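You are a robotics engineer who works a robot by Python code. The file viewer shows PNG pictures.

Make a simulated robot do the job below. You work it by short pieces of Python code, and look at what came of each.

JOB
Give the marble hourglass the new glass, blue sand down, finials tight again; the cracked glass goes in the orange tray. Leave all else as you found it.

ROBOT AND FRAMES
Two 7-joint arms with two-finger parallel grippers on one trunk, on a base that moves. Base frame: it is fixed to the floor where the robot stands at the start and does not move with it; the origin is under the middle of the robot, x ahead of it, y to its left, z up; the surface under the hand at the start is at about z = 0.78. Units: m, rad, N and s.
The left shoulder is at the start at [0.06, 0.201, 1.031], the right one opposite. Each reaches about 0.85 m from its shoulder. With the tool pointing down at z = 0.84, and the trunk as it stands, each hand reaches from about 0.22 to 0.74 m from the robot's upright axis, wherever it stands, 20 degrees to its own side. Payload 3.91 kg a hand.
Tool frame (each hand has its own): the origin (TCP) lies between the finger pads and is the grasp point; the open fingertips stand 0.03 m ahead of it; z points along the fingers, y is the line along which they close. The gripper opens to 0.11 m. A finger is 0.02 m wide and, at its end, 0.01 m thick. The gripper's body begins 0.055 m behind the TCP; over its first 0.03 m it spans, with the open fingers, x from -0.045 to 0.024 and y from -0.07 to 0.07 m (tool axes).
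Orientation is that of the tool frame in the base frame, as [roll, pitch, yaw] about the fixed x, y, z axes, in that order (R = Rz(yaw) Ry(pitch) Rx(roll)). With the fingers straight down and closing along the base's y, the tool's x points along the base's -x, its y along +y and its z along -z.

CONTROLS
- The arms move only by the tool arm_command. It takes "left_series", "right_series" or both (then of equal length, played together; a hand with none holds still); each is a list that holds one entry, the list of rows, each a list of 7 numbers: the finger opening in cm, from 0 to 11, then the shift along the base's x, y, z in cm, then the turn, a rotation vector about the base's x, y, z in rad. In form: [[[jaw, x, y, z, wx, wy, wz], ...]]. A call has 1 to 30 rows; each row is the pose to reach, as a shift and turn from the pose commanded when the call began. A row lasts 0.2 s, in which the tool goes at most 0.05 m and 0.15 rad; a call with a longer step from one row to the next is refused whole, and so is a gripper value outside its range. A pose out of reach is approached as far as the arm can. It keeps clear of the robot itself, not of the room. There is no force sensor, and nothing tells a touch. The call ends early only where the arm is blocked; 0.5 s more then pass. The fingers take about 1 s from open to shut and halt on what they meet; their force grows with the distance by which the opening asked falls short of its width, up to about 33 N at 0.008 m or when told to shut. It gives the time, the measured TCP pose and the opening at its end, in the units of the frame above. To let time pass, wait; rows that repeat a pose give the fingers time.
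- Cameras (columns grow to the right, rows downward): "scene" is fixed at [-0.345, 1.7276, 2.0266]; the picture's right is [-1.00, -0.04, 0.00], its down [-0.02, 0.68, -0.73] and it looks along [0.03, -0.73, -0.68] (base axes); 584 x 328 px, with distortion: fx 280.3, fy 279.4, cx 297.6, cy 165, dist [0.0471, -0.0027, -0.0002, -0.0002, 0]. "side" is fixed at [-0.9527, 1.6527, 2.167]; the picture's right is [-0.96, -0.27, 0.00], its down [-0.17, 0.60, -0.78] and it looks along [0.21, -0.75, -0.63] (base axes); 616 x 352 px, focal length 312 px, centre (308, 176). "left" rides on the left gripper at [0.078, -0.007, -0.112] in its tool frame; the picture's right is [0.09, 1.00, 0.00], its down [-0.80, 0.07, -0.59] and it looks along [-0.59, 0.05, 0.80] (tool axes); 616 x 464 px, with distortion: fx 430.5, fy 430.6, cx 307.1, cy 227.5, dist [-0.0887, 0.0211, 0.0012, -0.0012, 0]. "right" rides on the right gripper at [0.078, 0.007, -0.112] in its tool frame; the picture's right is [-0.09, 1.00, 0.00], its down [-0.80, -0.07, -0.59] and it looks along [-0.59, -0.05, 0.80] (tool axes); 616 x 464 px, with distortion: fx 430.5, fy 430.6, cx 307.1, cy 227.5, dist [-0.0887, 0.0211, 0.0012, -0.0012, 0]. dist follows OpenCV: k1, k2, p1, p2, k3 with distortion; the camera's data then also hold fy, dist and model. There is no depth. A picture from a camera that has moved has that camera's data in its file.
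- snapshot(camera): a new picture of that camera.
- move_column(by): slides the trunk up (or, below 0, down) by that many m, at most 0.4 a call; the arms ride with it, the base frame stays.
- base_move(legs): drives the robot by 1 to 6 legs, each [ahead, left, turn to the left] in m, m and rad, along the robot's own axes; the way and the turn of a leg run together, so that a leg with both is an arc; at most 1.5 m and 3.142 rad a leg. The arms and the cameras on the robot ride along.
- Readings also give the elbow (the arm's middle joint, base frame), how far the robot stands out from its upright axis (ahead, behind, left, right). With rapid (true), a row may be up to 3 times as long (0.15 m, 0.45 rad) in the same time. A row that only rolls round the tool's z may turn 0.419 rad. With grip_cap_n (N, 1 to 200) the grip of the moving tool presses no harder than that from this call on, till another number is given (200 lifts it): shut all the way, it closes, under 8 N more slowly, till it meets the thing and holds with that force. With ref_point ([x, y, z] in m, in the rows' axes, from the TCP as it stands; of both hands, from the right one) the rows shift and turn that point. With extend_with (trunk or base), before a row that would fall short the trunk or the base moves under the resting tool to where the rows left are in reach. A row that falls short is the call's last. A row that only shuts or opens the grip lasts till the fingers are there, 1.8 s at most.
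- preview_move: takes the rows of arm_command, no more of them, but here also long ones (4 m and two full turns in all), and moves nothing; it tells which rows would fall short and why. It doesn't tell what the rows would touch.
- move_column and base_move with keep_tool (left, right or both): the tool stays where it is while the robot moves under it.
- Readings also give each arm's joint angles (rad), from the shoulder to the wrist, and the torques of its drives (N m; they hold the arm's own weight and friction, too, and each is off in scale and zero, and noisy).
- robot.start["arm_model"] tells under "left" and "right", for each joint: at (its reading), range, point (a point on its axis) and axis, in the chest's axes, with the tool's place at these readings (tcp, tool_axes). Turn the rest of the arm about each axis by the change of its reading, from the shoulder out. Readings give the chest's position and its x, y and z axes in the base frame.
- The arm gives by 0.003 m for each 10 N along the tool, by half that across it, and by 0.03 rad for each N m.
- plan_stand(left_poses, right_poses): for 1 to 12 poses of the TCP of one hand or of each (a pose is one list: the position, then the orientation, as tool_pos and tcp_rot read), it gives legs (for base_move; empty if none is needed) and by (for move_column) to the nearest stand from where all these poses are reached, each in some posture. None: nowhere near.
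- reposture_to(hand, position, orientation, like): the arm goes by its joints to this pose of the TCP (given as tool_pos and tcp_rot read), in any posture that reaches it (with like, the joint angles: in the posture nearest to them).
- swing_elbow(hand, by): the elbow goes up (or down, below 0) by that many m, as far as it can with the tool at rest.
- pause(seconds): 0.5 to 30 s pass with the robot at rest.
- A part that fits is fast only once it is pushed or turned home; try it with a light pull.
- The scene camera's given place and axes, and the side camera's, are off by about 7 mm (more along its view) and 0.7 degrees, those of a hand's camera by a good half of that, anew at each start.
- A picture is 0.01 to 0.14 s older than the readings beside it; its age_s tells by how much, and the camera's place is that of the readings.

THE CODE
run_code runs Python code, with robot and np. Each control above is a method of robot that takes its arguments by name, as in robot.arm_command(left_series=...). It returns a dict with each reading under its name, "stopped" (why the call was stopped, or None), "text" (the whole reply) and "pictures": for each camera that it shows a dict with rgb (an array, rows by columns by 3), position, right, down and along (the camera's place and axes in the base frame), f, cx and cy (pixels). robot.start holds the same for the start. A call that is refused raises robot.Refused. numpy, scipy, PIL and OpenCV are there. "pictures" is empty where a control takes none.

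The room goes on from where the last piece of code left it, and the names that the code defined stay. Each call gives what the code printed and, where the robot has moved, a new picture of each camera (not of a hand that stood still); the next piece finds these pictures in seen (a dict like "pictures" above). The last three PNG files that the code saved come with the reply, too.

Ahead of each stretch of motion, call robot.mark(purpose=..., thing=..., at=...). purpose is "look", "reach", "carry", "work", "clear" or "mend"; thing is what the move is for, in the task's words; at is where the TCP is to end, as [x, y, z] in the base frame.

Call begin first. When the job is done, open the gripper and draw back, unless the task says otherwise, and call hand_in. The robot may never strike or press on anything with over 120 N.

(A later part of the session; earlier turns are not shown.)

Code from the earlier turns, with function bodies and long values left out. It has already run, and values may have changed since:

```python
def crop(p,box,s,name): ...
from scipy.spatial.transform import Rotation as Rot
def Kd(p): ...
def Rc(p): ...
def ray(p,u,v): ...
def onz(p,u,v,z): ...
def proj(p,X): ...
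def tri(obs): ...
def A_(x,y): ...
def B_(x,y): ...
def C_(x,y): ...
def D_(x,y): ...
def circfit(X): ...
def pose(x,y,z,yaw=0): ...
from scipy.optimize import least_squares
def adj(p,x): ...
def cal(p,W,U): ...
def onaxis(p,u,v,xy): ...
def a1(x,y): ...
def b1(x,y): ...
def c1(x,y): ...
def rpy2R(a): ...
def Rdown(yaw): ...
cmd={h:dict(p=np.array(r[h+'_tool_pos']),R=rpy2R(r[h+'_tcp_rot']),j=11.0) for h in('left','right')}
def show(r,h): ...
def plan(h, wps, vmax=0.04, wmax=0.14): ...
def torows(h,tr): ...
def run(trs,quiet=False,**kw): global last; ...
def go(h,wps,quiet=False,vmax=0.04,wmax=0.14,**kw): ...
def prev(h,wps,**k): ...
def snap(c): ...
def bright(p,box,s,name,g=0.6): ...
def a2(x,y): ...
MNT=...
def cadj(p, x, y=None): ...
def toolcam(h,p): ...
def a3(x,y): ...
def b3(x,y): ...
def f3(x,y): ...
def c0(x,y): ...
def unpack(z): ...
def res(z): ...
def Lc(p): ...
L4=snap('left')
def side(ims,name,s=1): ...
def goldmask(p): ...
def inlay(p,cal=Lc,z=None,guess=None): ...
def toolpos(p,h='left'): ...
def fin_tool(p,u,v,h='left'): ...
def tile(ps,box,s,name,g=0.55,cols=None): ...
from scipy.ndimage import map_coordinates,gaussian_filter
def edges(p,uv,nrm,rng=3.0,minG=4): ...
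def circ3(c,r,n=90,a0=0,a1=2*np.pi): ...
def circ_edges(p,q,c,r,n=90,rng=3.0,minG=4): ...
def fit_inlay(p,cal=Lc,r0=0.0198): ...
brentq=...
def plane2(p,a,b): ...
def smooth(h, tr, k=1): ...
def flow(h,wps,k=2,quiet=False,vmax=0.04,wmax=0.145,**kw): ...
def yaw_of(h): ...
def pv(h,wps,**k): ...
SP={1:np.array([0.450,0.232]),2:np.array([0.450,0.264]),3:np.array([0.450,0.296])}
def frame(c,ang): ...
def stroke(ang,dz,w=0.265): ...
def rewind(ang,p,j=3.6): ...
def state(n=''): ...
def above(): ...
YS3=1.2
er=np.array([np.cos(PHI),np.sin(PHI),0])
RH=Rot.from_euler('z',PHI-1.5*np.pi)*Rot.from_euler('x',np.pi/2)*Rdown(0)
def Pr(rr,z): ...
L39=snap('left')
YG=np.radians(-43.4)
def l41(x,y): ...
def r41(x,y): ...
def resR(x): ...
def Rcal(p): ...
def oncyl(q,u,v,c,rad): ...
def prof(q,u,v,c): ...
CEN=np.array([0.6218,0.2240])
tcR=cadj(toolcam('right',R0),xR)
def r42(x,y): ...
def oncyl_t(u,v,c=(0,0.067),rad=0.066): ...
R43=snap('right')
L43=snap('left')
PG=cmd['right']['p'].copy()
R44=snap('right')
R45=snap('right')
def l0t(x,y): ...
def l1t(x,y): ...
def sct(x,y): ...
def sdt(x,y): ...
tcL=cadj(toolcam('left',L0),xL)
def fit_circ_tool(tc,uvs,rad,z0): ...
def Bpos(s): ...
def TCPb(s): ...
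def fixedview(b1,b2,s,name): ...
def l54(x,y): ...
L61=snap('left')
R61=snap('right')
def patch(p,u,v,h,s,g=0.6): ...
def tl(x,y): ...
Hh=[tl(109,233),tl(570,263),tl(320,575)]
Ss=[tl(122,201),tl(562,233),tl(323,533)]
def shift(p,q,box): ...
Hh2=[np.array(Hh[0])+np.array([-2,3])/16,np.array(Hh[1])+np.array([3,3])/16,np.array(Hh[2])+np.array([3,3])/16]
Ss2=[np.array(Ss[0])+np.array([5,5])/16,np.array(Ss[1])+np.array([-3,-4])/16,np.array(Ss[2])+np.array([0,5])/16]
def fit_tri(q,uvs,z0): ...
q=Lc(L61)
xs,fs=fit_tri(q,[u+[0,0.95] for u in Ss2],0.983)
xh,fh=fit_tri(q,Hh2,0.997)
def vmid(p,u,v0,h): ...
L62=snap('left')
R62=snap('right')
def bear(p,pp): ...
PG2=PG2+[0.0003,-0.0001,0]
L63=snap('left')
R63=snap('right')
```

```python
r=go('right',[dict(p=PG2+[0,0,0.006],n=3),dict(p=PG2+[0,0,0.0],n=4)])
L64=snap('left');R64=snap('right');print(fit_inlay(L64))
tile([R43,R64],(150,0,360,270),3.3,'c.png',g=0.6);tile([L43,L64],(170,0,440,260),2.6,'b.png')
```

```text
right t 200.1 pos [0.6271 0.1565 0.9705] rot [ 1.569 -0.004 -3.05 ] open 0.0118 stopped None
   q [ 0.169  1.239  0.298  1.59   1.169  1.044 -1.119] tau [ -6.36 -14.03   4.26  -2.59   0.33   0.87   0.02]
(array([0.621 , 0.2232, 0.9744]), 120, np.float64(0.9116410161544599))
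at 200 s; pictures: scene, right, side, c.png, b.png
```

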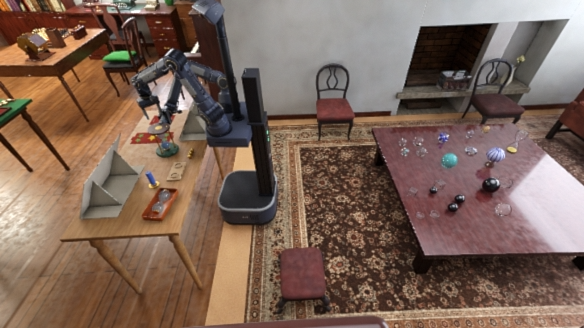

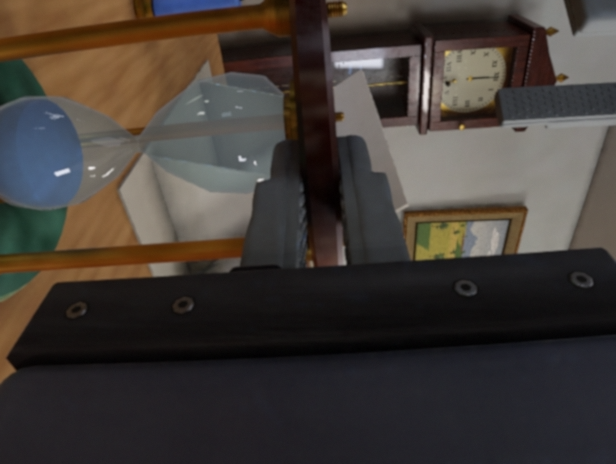

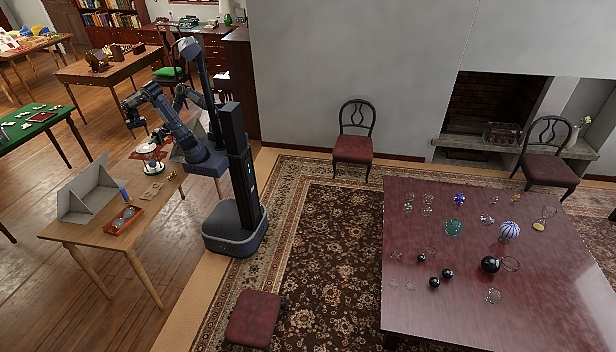

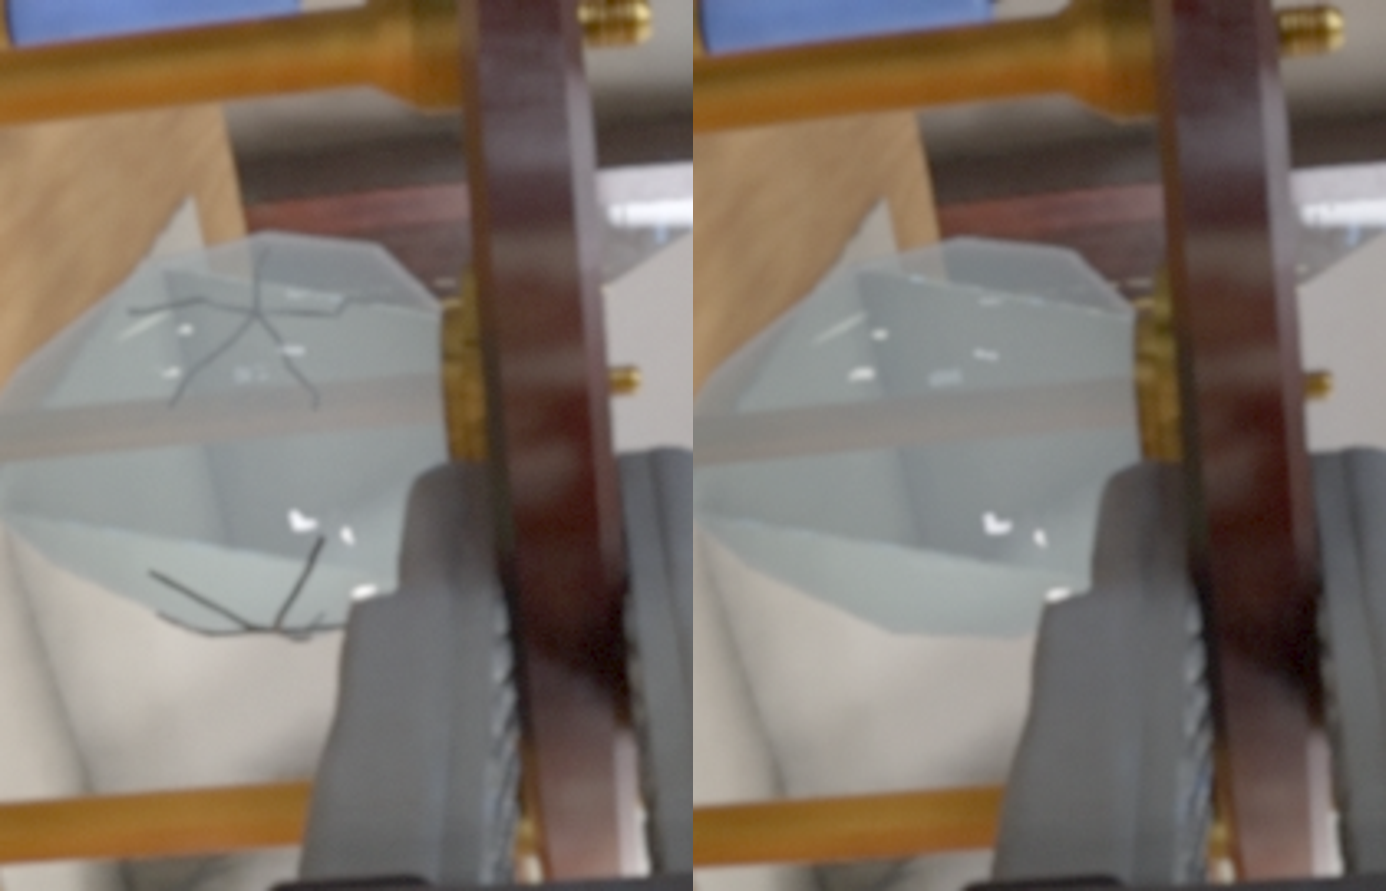

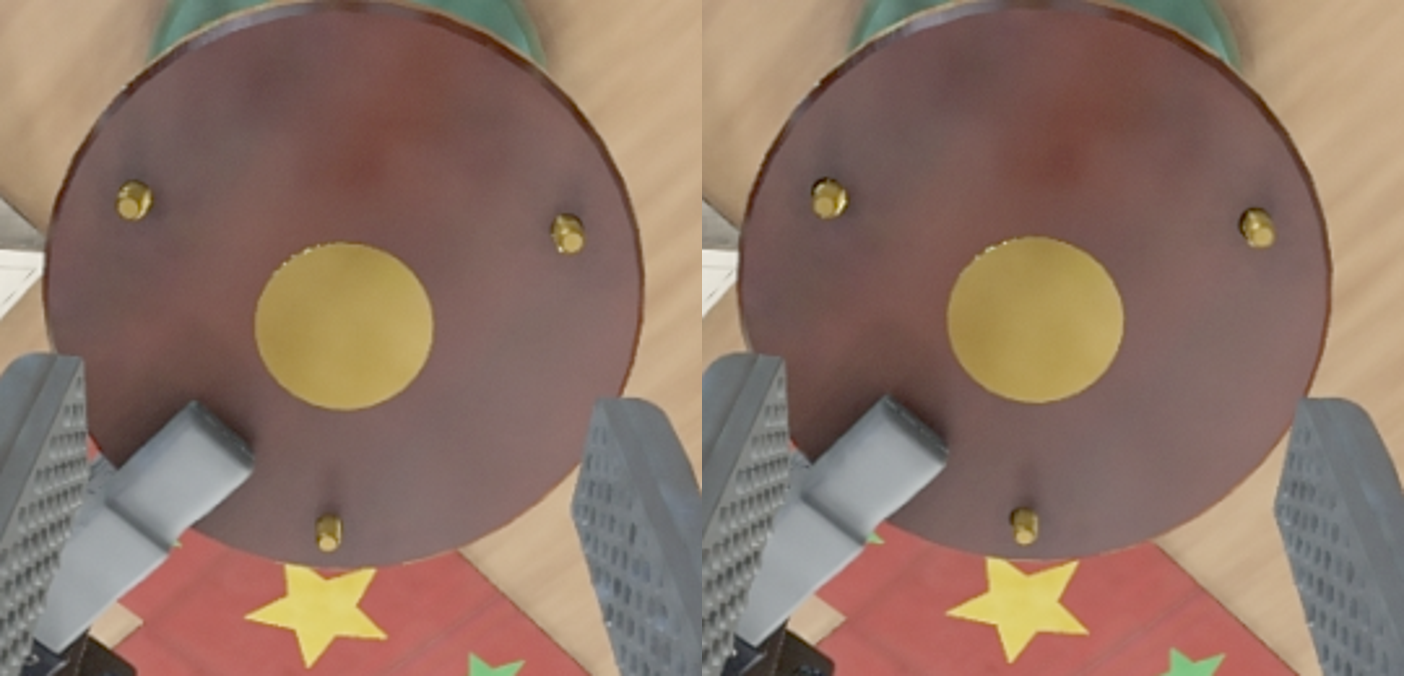

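```python
CEN=np.array([0.6213,0.2237]);F=frame(CEN,np.radians(197.2))
RO=Rot.from_euler('z',np.radians(12))*RH;PO=np.array([0.630,0.050,0.974])
cam=PO+RO.apply(MNT['right'][0])
for k in F:
    v=RO.inv().apply(np.array([*F[k],0.98])-cam);print(k,np.degrees(np.arctan2(-v[0],v[2])),np.linalg.norm(v))
robot.mark(purpose='clear',thing='top plate',at=list(PO))
r=go('right',[dict(j=3.0)])
wr=[dict(p=PG2+er*0.045,n=3),dict(p=PO,R=RO,j=7,n=6)]
print(pv('right',wr))
robot.mark(purpose='reach',thing='third finial',at=[*SP[3],0.8115])
wl=[dict(p=[0.48,0.28,1.06],dyaw=1.3,j=5.0),dict(p=[0.447,0.295,0.97],dyaw=YS3-YG-1.3,j=3.8),dict(p=[*SP[3],0.85])]
tl_=smooth('left',plan('left',wl,wmax=0.145),2);tr=smooth('right',plan('right',wr),1)
r=run({'left':tl_,'right':tr});print(r['right_elbow'])
L65=snap('left');R65=snap('right');tile([L39,L65],(240,80,370,210),5,'a.png',g=0.7)
```

```text
1 13.583140394779939 0.2885419725800547
2 24.19596926496803 0.3578212563501776
3 32.01111514401488 0.27726791230105574
right t 200.9 pos [0.627  0.1558 0.9695] rot [ 1.57  -0.003 -3.055] open 0.0297 stopped None
   q [ 0.173  1.239  0.3    1.592  1.175  1.038 -1.124] tau [ -6.25 -14.87   4.83  -1.52   0.27   0.93  -0.16]
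every row is in reach
left t 205.0 pos [0.4426 0.2947 0.8486] rot [-3.141 -0.004 -1.946] open 0.0377 stopped None
   q [-0.222  0.815 -0.456  2.419  0.19  -0.089  0.908] tau [ -3.62 -11.12  -0.18   0.39   0.03  -0.13   0.02]
right t 205.0 pos [0.6281 0.0477 0.9734] rot [ 1.575 -0.004 -2.848] open 0.0697 stopped None
   q [ 0.255  1.166  0.157  1.449  0.888  1.414 -0.939] tau [ -6.05 -15.41   3.54  -2.59   0.39   1.02  -0.17]
[0.5109, -0.2454, 1.2291]
at 205 s; pictures: scene, right, left, side, a.png
```

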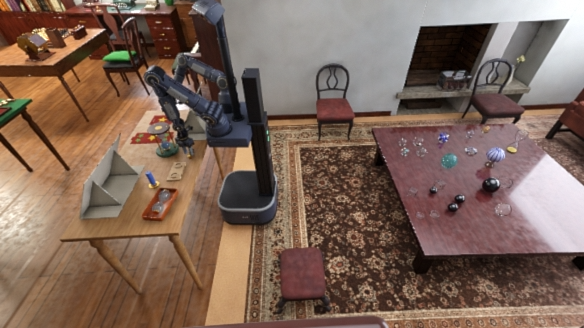

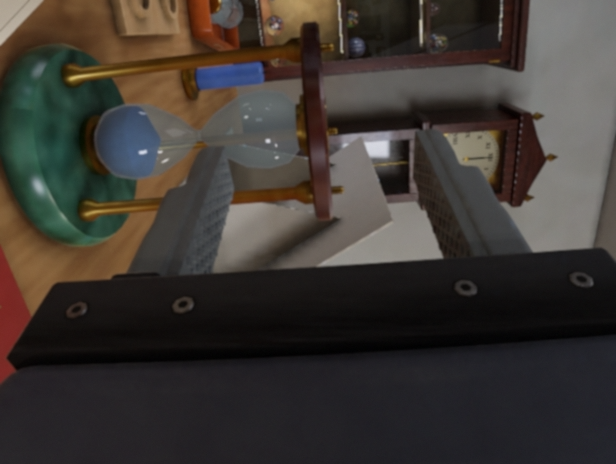

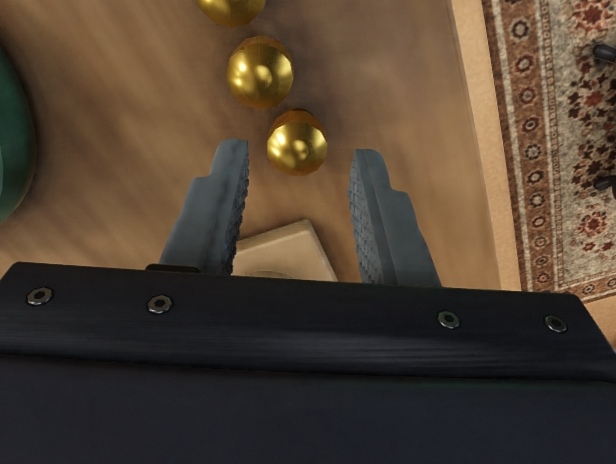

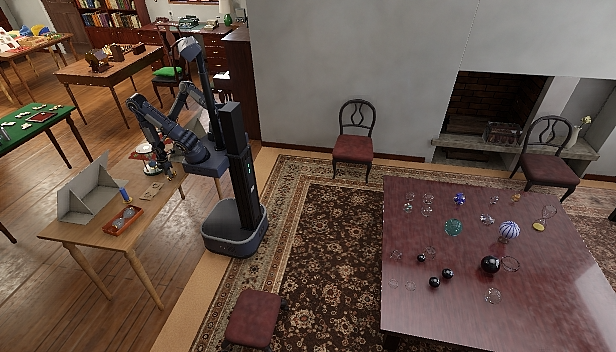

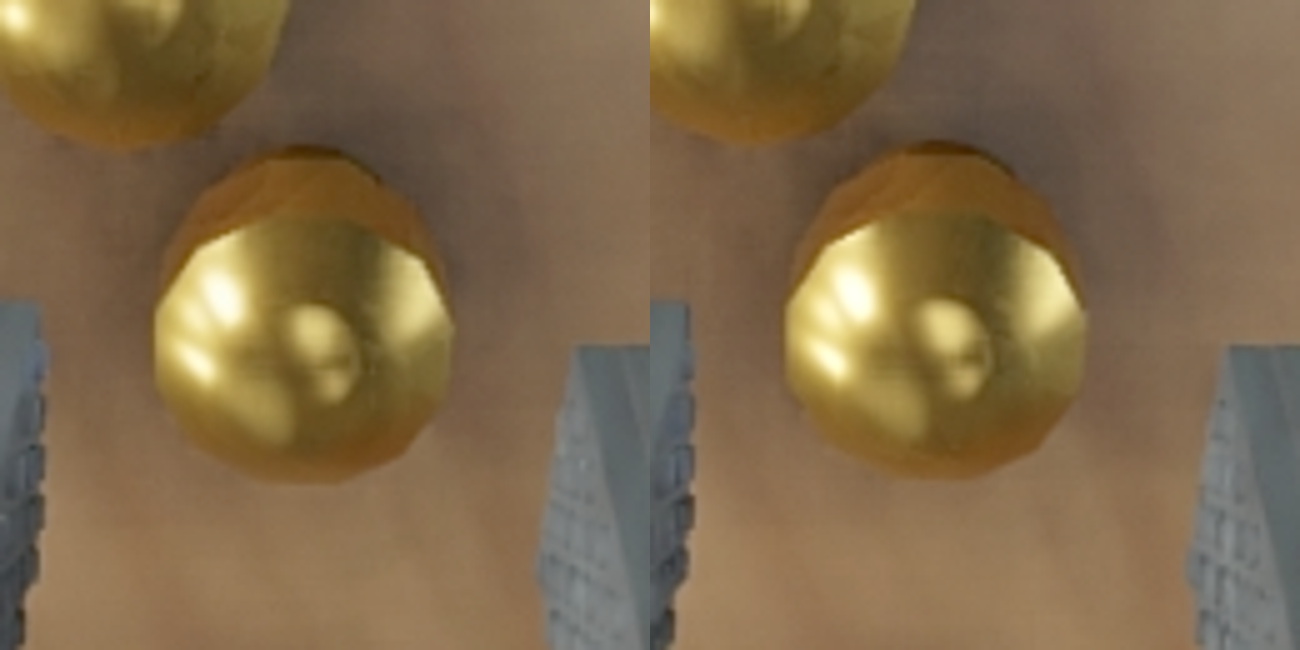

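```python
def fin_in_tool(top,bot,dia=0.0248):
    # top and bottom of the dome's rim in the picture -> centre in the tool frame, depth from its size
    f=lambda z:np.linalg.norm(onz(tcL,*top,z)-onz(tcL,*bot,z))-dia
    z=brentq(f,-0.03,0.12);return (onz(tcL,*top,z)+onz(tcL,*bot,z))/2
def t65(x,y):return(240+x/5-.5,80+y/5-.5)
print('L4',fin_in_tool((250+212/4.5-.5,110+239/4.5-.5),(250+232/4.5-.5,110+520/4.5-.5)))
print('L65',fin_in_tool(t65(286,210),t65(286,480)),fin_in_tool(t65(135,335),t65(437,335)))
v=(onz(tcL,*t65(286,210),0.047)+onz(tcL,*t65(286,480),0.047))/2;print(v)
p=cmd['left']['p']+cmd['left']['R'].apply([v[0],v[1],0]);p[2]=0.8125
r=go('left',[dict(p=p+[0,0,0.012],n=1),dict(p=p,n=2),dict(j=0)])
L66=snap('left')
G=F[3]+[0.0018,0.0015]
robot.mark(purpose='carry',thing='third finial',at=[*G,1.012])
YE={3:3.16,2:3.26,1:2.78}
wps=[dict(p=p+[0,0,0.04],n=2),dict(p=[0.448,0.29,0.99]),dict(p=[0.48,0.27,1.06],dyaw=0.45),dict(p=[*G,1.06],dyaw=YE[3]-YS3-0.45-0.14),dict(p=[*G,1.05],dyaw=0.14)]
r=flow('left',wps,k=1)
L67=snap('left');R67=snap('right')
tile([L66,L67],(230,60,370,240),5,'a.png',g=0.7);bright(R67,(280,20,440,240),4,'b.png',0.7)
```

```text
L4 [ 0.0005 -0.0001  0.0108]
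L65 [-0.0023 -0.0011  0.051 ] [-0.0001 -0.0013  0.0493]
[-0.0004 -0.0012  0.047 ]
left t 207.0 pos [0.4438 0.2955 0.8127] rot [ 3.141 -0.006 -1.946] open 0.024 stopped None
   q [-0.115  0.944 -0.386  2.365  0.18  -0.187  0.906] tau [ -4.72 -11.29  -0.26   0.25  -0.01  -0.12   0.02]
left t 212.3 pos [0.6615 0.1877 1.05  ] rot [-3.141 -0.002  0.013] open 0.024 stopped None
   q [-1.019  1.059 -1.3    1.576  0.709  1.19   2.836] tau [ -5.2  -14.51  -5.06  -4.36  -0.11  -0.01  -0.04]
at 212 s; pictures: scene, left, side, a.png, b.png
```

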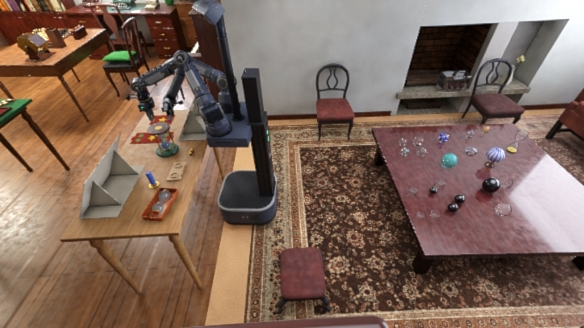

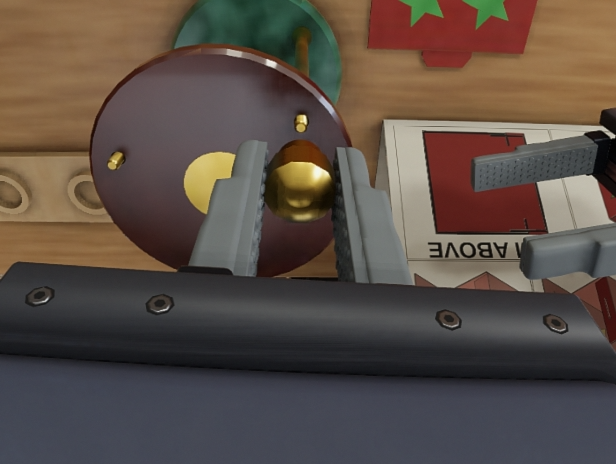

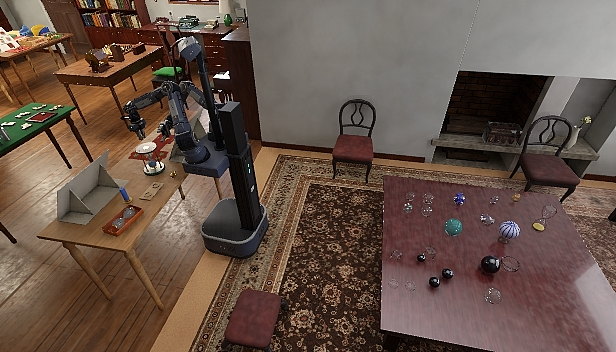

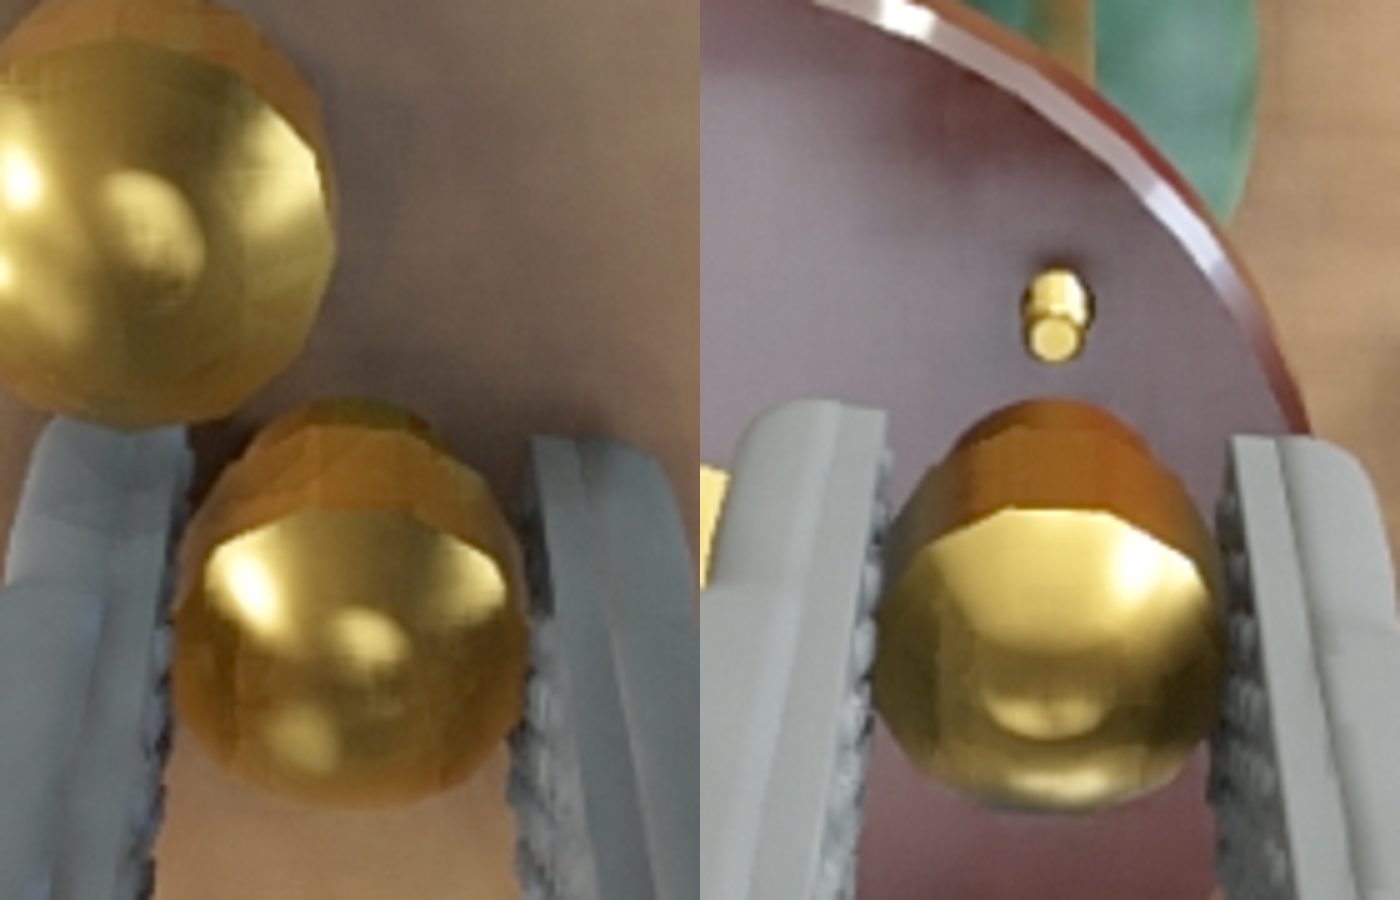

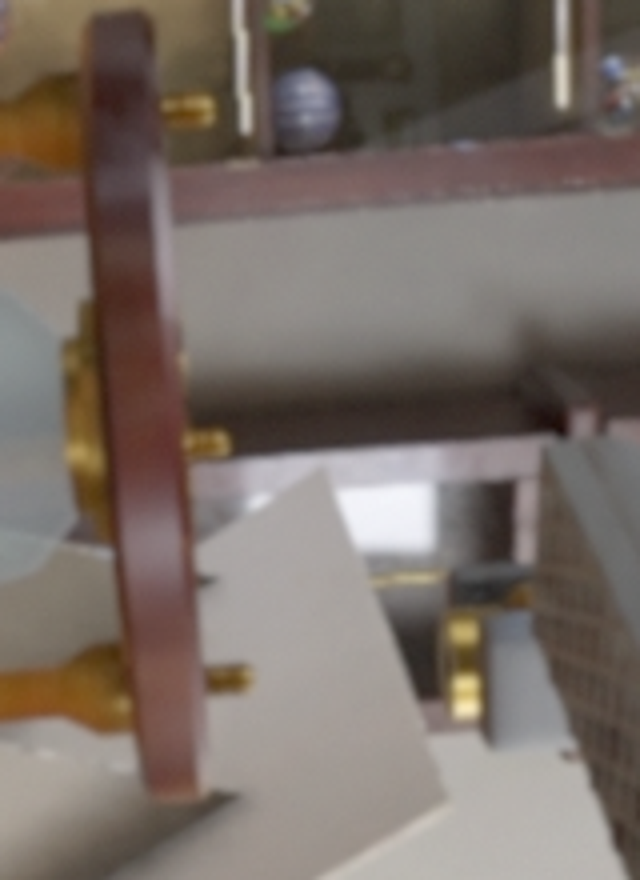

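```python
def t67(x,y):return(230+x/5-.5,60+y/5-.5)
fc=fin_in_tool(t67(356,508),t67(346,810),dia=0.0248*np.cos(np.radians(13)));print('finial',fc,fin_in_tool(t67(174,660),t67(527,660),dia=0.0245))
s3=t67(352,340);s2=(114.3,162.5)
z=brentq(lambda z:np.linalg.norm(onz(tcL,*s3,z)-onz(tcL,*s2,z))-0.0913,0.03,0.12);print('stud',onz(tcL,*s3,z),onz(tcL,*s3,0.0655))
def r67(x,y):return(280+x/4-.5,20+y/4-.5)
q=Rcal(R67);a=onaxis(q,*r67(254,678),F[3]);b=onaxis(q,*r67(440,668),F[3]);print(a,b,b-a)
v=onz(tcL,*s3,0.0655)-onz(tcL,*t67(351,651),0.0115);dv=cmd['left']['R'].apply([v[0],v[1],0]);print(onz(tcL,*t67(351,651),0.0115),dv)
```

```text
finial [0.0003 0.0002 0.0128] [-0.0007  0.0002  0.0153]
stud [-0.0011 -0.      0.0711] [ 0.0013 -0.0002  0.0655]
[0.6586 0.1883 0.9815] [0.6592 0.1881 1.0115] [ 0.0006 -0.0002  0.03  ]
[0.0023 0.     0.0115] [-0.001   0.0002 -0.    ]
at 212 s; pictures: none, as the robot has not moved
```

```python
G=G+[-0.0007,0.0002]
r=go('left',[dict(p=[*G,1.030],n=2),dict(p=[*G,1.0215],n=2)])
R68=snap('right');L68=snap('left')
bright(R68,(305,155,385,225),10,'b.png',0.7)
```

```text
left t 213.4 pos [0.6606 0.1864 1.0195] rot [-3.139 -0.002  0.013] open 0.024 stopped None
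   q [-0.99   1.094 -1.257  1.609  0.744  1.121  2.81 ] tau [ -5.09 -14.57  -4.77  -4.07  -0.01  -0.19  -0.08]
at 213 s; pictures: scene, left, side, b.png
```

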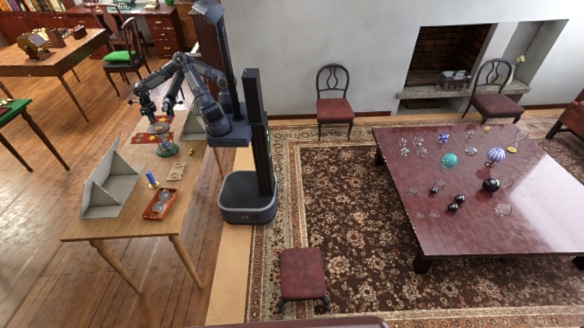

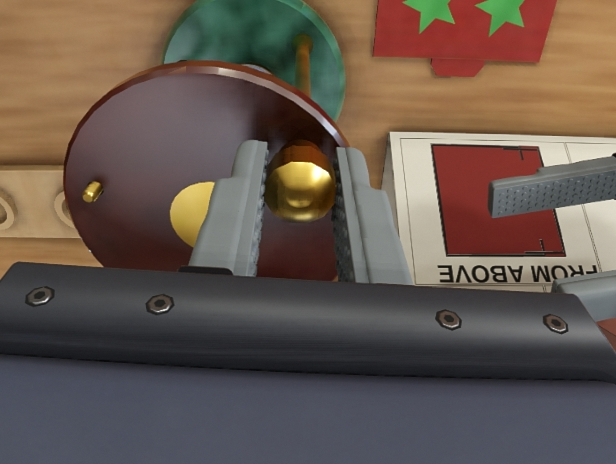

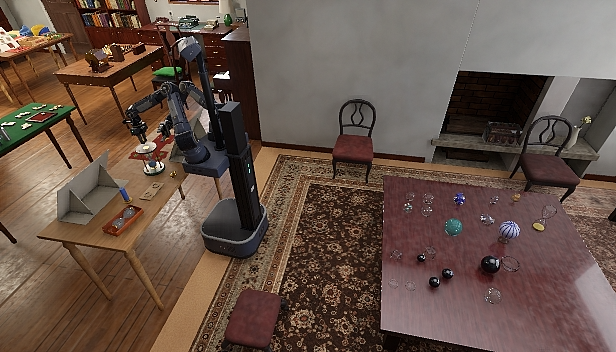

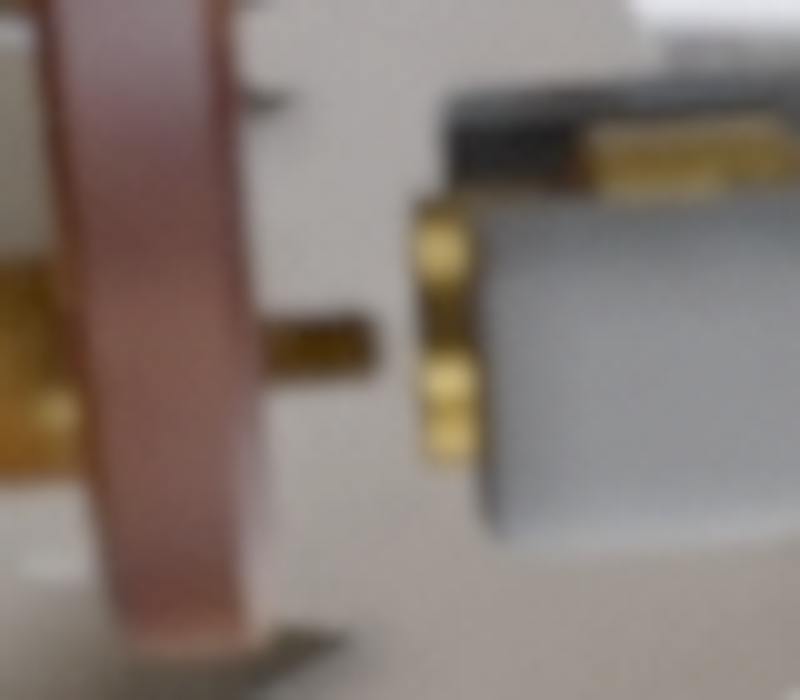

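```python
G=G+[0.0003,0]
r=go('left',[dict(p=[*G,1.0125],n=5)])
R69=snap('right');L69=snap('left')
tile([R68,R69],(305,155,375,225),10,'b.png',g=0.7)
```

```text
left t 214.6 pos [0.6604 0.1871 1.0138] rot [-3.141 -0.002  0.013] open 0.024 stopped None
   q [-0.983  1.103 -1.244  1.614  0.754  1.103  2.805] tau [ -4.53 -14.29  -5.2   -3.05  -0.32  -0.07  -0.07]
at 215 s; pictures: scene, left, side, b.png
```

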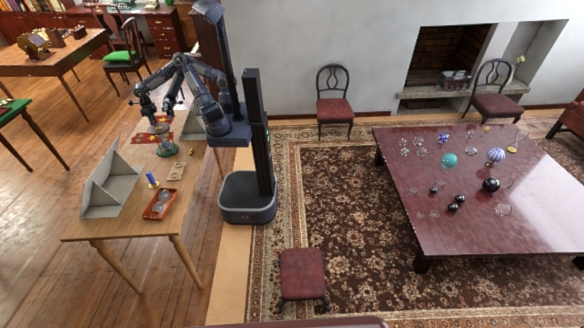

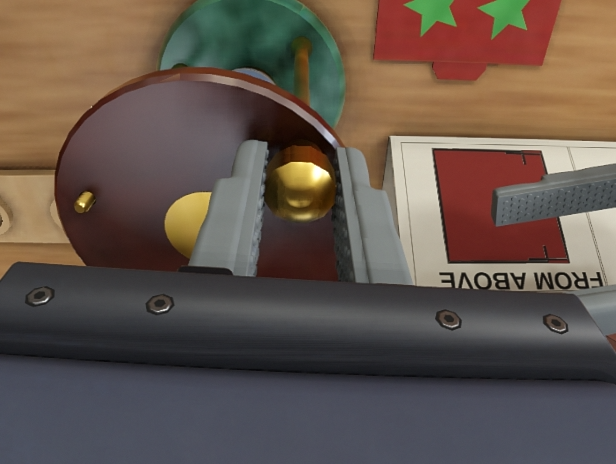

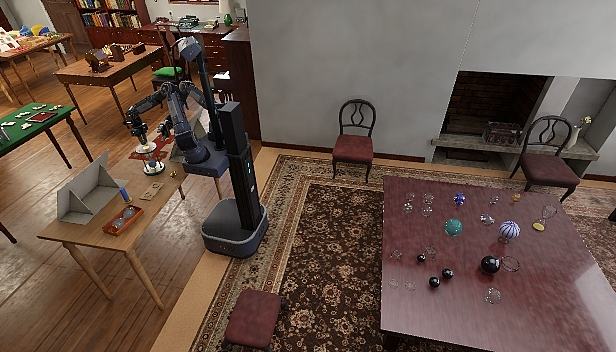

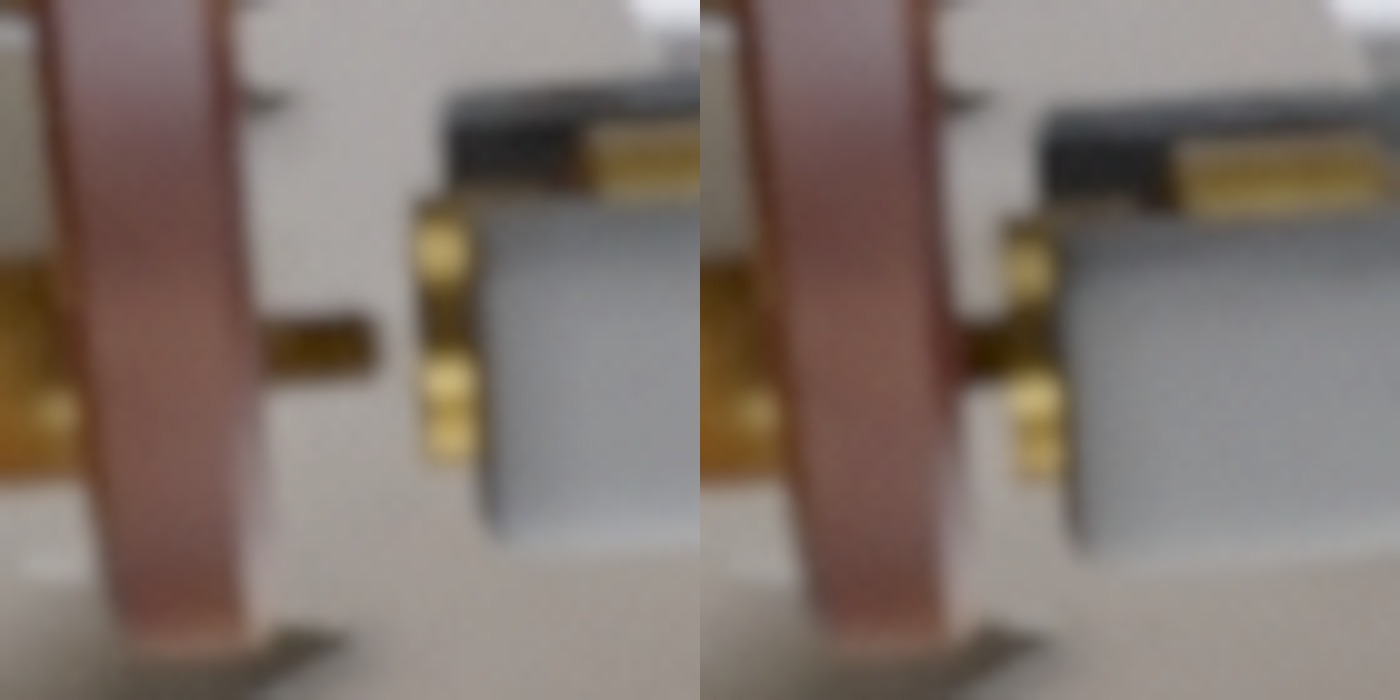

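```python
robot.mark(purpose='work',thing='third finial',at=[*G,1.009])
r=stroke(-6.6,-0.001)
R70=snap('right');L70=snap('left')
tile([R69,R70],(305,155,375,225),10,'b.png',g=0.7)
print(shift(R69,R70,(5,45,140,240)))
```

```text
left t 220.2 pos [0.6605 0.1874 1.0101] rot [-3.141 -0.005 -0.304] open 0.024 stopped None
   q [-0.042  0.702  0.312  1.62  -0.641  1.033 -2.768] tau [ -4.83 -14.93   3.03  -3.12   0.15   0.67   0.01]
[-0.2365  0.3717]
at 220 s; pictures: scene, left, side, b.png
```

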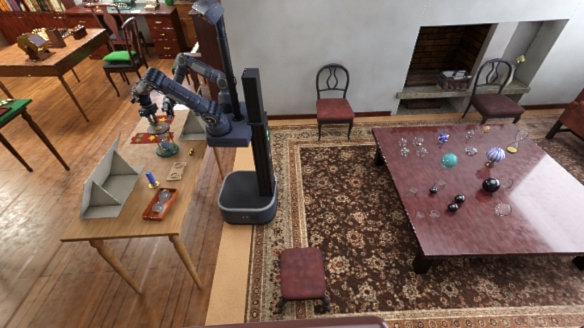

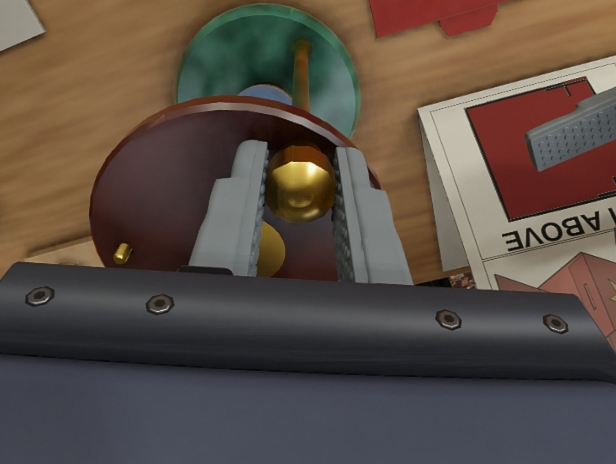

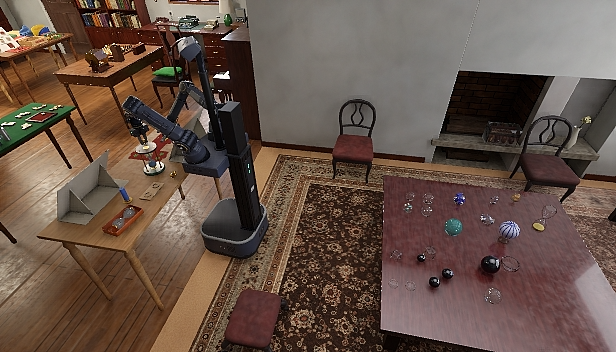

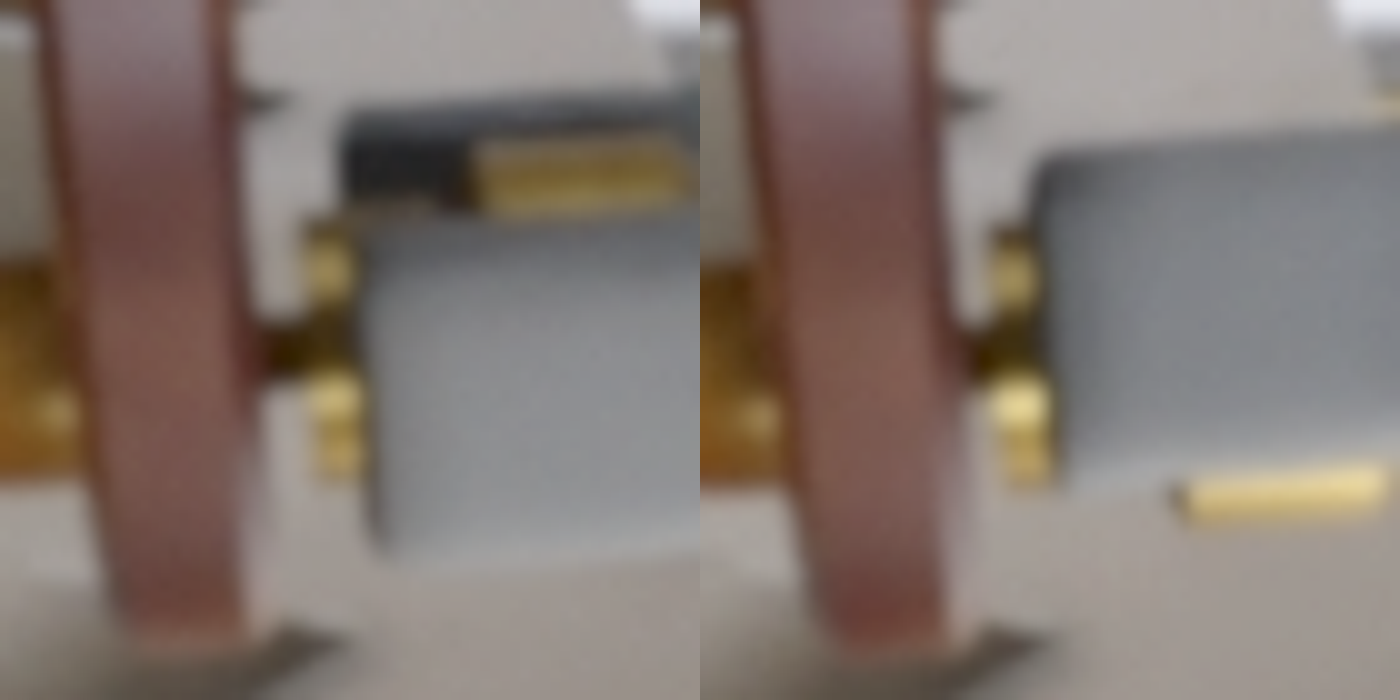

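```python
G3=G+[0.0004,0.0003]
r=rewind(6.6,[*G3,1.0112])
r=stroke(-6.6,-0.001)
R71=snap('right')
r=rewind(6.6,[*G3,1.0102])
r=stroke(-4.6,-0.001)
R72=snap('right');L72=snap('left')
tile([R71,R72],(305,155,375,225),10,'b.png',g=0.7)
print(shift(R70,R71,(5,45,140,240)),shift(R71,R72,(5,45,140,240)))
```

```text
left t 225.1 pos [0.6602 0.187  1.0098] rot [-3.14   0.002  0.019] open 0.024 stopped None
   q [-0.977  1.103 -1.239  1.613  0.752  1.103  2.812] tau [ -4.22 -14.06  -5.67  -3.63  -0.56  -0.13   0.02]
left t 230.7 pos [0.6617 0.1875 1.0092] rot [ 3.141 -0.003 -0.294] open 0.0235 stopped None
   q [-0.056  0.7    0.288  1.614 -0.623  1.031 -2.777] tau [ -4.93 -14.56   2.95  -3.27   0.08   0.56  -0.09]
left t 235.7 pos [0.6614 0.1877 1.0097] rot [3.137 0.002 0.018] open 0.0236 stopped None
   q [-0.972  1.101 -1.236  1.613  0.756  1.1    2.805] tau [ -4.33 -14.58  -5.03  -3.93  -0.36  -0.09  -0.11]
left t 239.7 pos [0.6633 0.1843 1.0098] rot [3.136 0.008 1.696] open 0.0238 stopped None
   q [-0.374  0.691 -0.166  1.613 -0.293  0.927 -1.019] tau [ -2.64 -14.15  -1.13  -3.    -0.55   1.36  -0.03]
[0.7594 1.5978] [0.2527 0.7347]
at 240 s; pictures: scene, left, side, b.png
```

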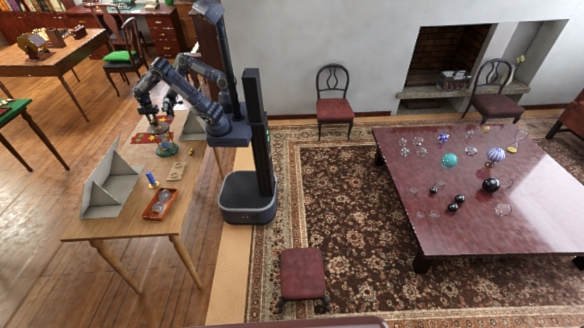

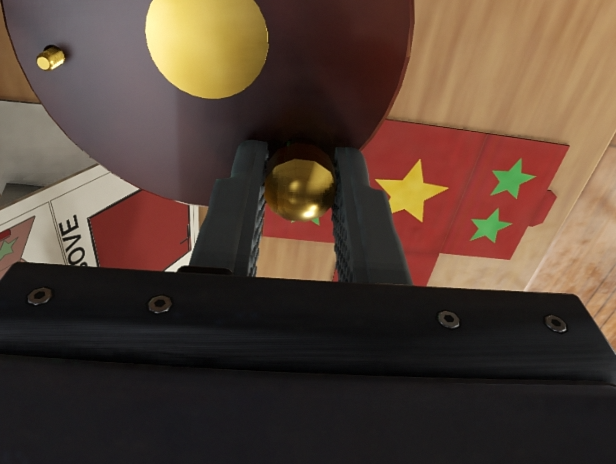

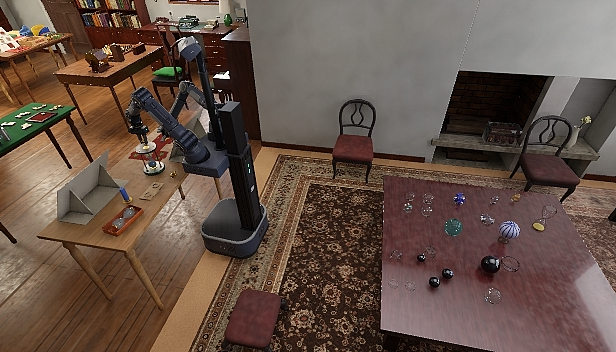

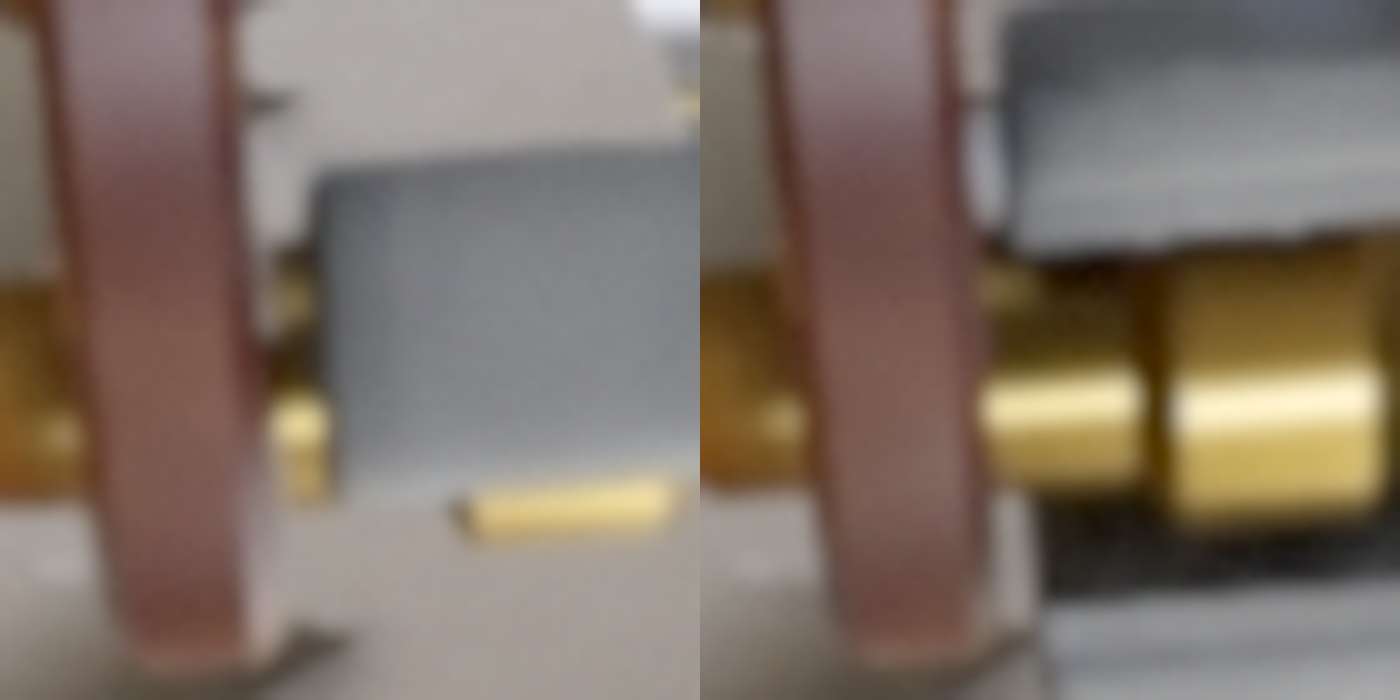

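```python
c=fit_inlay(L72);print(c,toolpos(L72),cmd['left']['p'])
tile([L4,L70,L72],(250,110,350,235),4.5,'a.png')
tile([R65,R72],(0,10,380,260),1.85,'b.png',g=0.8)
for n,b in dict(base=(5,60,80,230),stud1=(295,25,340,70),backgr=(350,0,520,70)).items():print(n,shift(R65,R70,b),shift(R65,R71,b),shift(R65,R72,b))
```

```text
(array([0.623 , 0.2223, 0.9726]), 36, np.float64(1.2754816234091397)) [0.6615 0.1845 1.0081] [0.6618 0.1899 1.0092]
base [0.2414 0.5047] [1.1553 2.1412] [1.5241 2.9555]
stud1 [-0.3188 -0.1975] [-0.2223  1.2487] [0.1615 0.7281]
backgr [-0.3007 -0.1908] [-0.2466 -0.0504] [-0.7514  0.2162]
at 240 s; pictures: a.png, b.png
```

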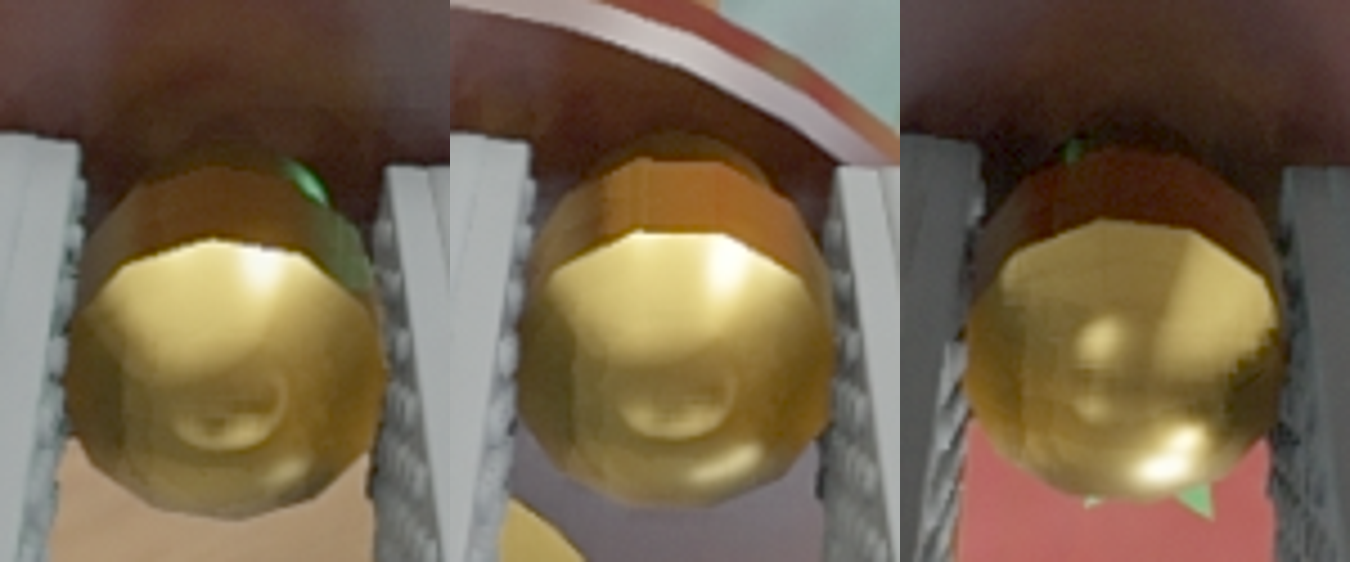

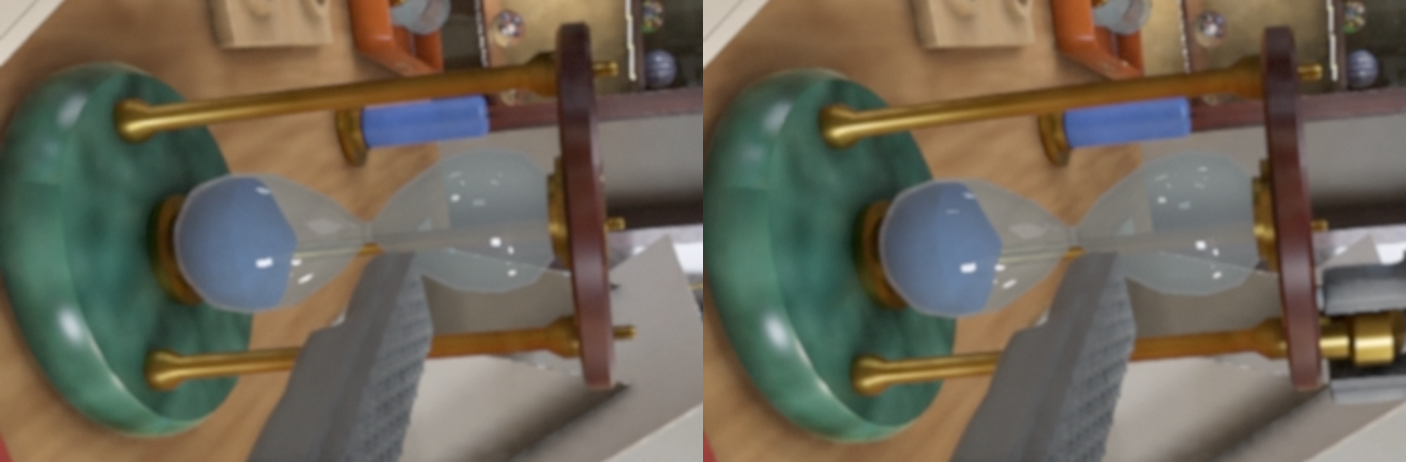

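```python
def turn_about(ang,eps,dz=0,w=0.12):
    c=cmd['left'];P0=c['p']+c['R'].apply([eps,0,0]);n=int(np.ceil(abs(ang)/w));t=[]
    for i in range(1,n+1):
        R=Rot.from_euler('z',ang*i/n)*c['R'];t.append((0.0,P0-R.apply([eps,0,0])+[0,0,dz*i/n],R))
    return run({'left':t},quiet=True)
def watch(r,ref):
    p=snap('right');yw=(rpy2R(r['left_tcp_rot'])*cmd['left']['R'].inv()).as_rotvec()
    print('t',r['clock'],'pos-cmd',np.array(r['left_tool_pos'])-cmd['left']['p'],'rot err',yw,'open',r['left_opening'],'tau',r['left_joint torques'][4:],'q7',r['left_joint angles'][6],
      'foot1',shift(ref,p,(55,55,110,90)),'foot3',shift(ref,p,(70,190,125,228)),'stud1',shift(ref,p,(280,20,322,70)))
    return p
robot.mark(purpose='mend',thing='third finial',at=[0.664,0.186,1.009])
r=go('left',[dict(p=[0.664,0.186,1.009],n=2)],quiet=True);R73=watch(r,R65)
robot.mark(purpose='work',thing='third finial',at=[0.664,0.186,1.009])
r=turn_about(-0.6,0.0025);R74=watch(r,R73)
r=turn_about(-0.36,0.0025);R75=watch(r,R73)
tile([R73,R75],(305,155,375,225),10,'b.png',g=0.7)
```

```text
t 240.4 pos-cmd [ 0.0001 -0.0024  0.0004] rot err [-0.0025 -0.0039 -0.0046] open 0.0238 tau [-0.14, 1.09, -0.09] q7 -1.014 foot1 [-0.0001  3.1693] foot3 [0.2964 3.3085] stud1 [-0.0161  1.9171]
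t 241.8 pos-cmd [-0.0009 -0.0035  0.0002] rot err [-0.0047 -0.0005  0.0004] open 0.0238 tau [-0.51, 0.84, -0.07] q7 -1.527 foot1 [0.1654 0.2454] foot3 [-0.144  0.123] stud1 [-0.2658  0.6669]
t 242.9 pos-cmd [-0.0005 -0.0041 -0.0003] rot err [ 0.0004  0.0004 -0.0056] open 0.0238 tau [-0.57, 0.59, -0.1] q7 -1.841 foot1 [-0.012   0.5554] foot3 [-0.9004  0.5051] stud1 [-0.1431  1.5716]
at 243 s; pictures: scene, left, side, b.png
```

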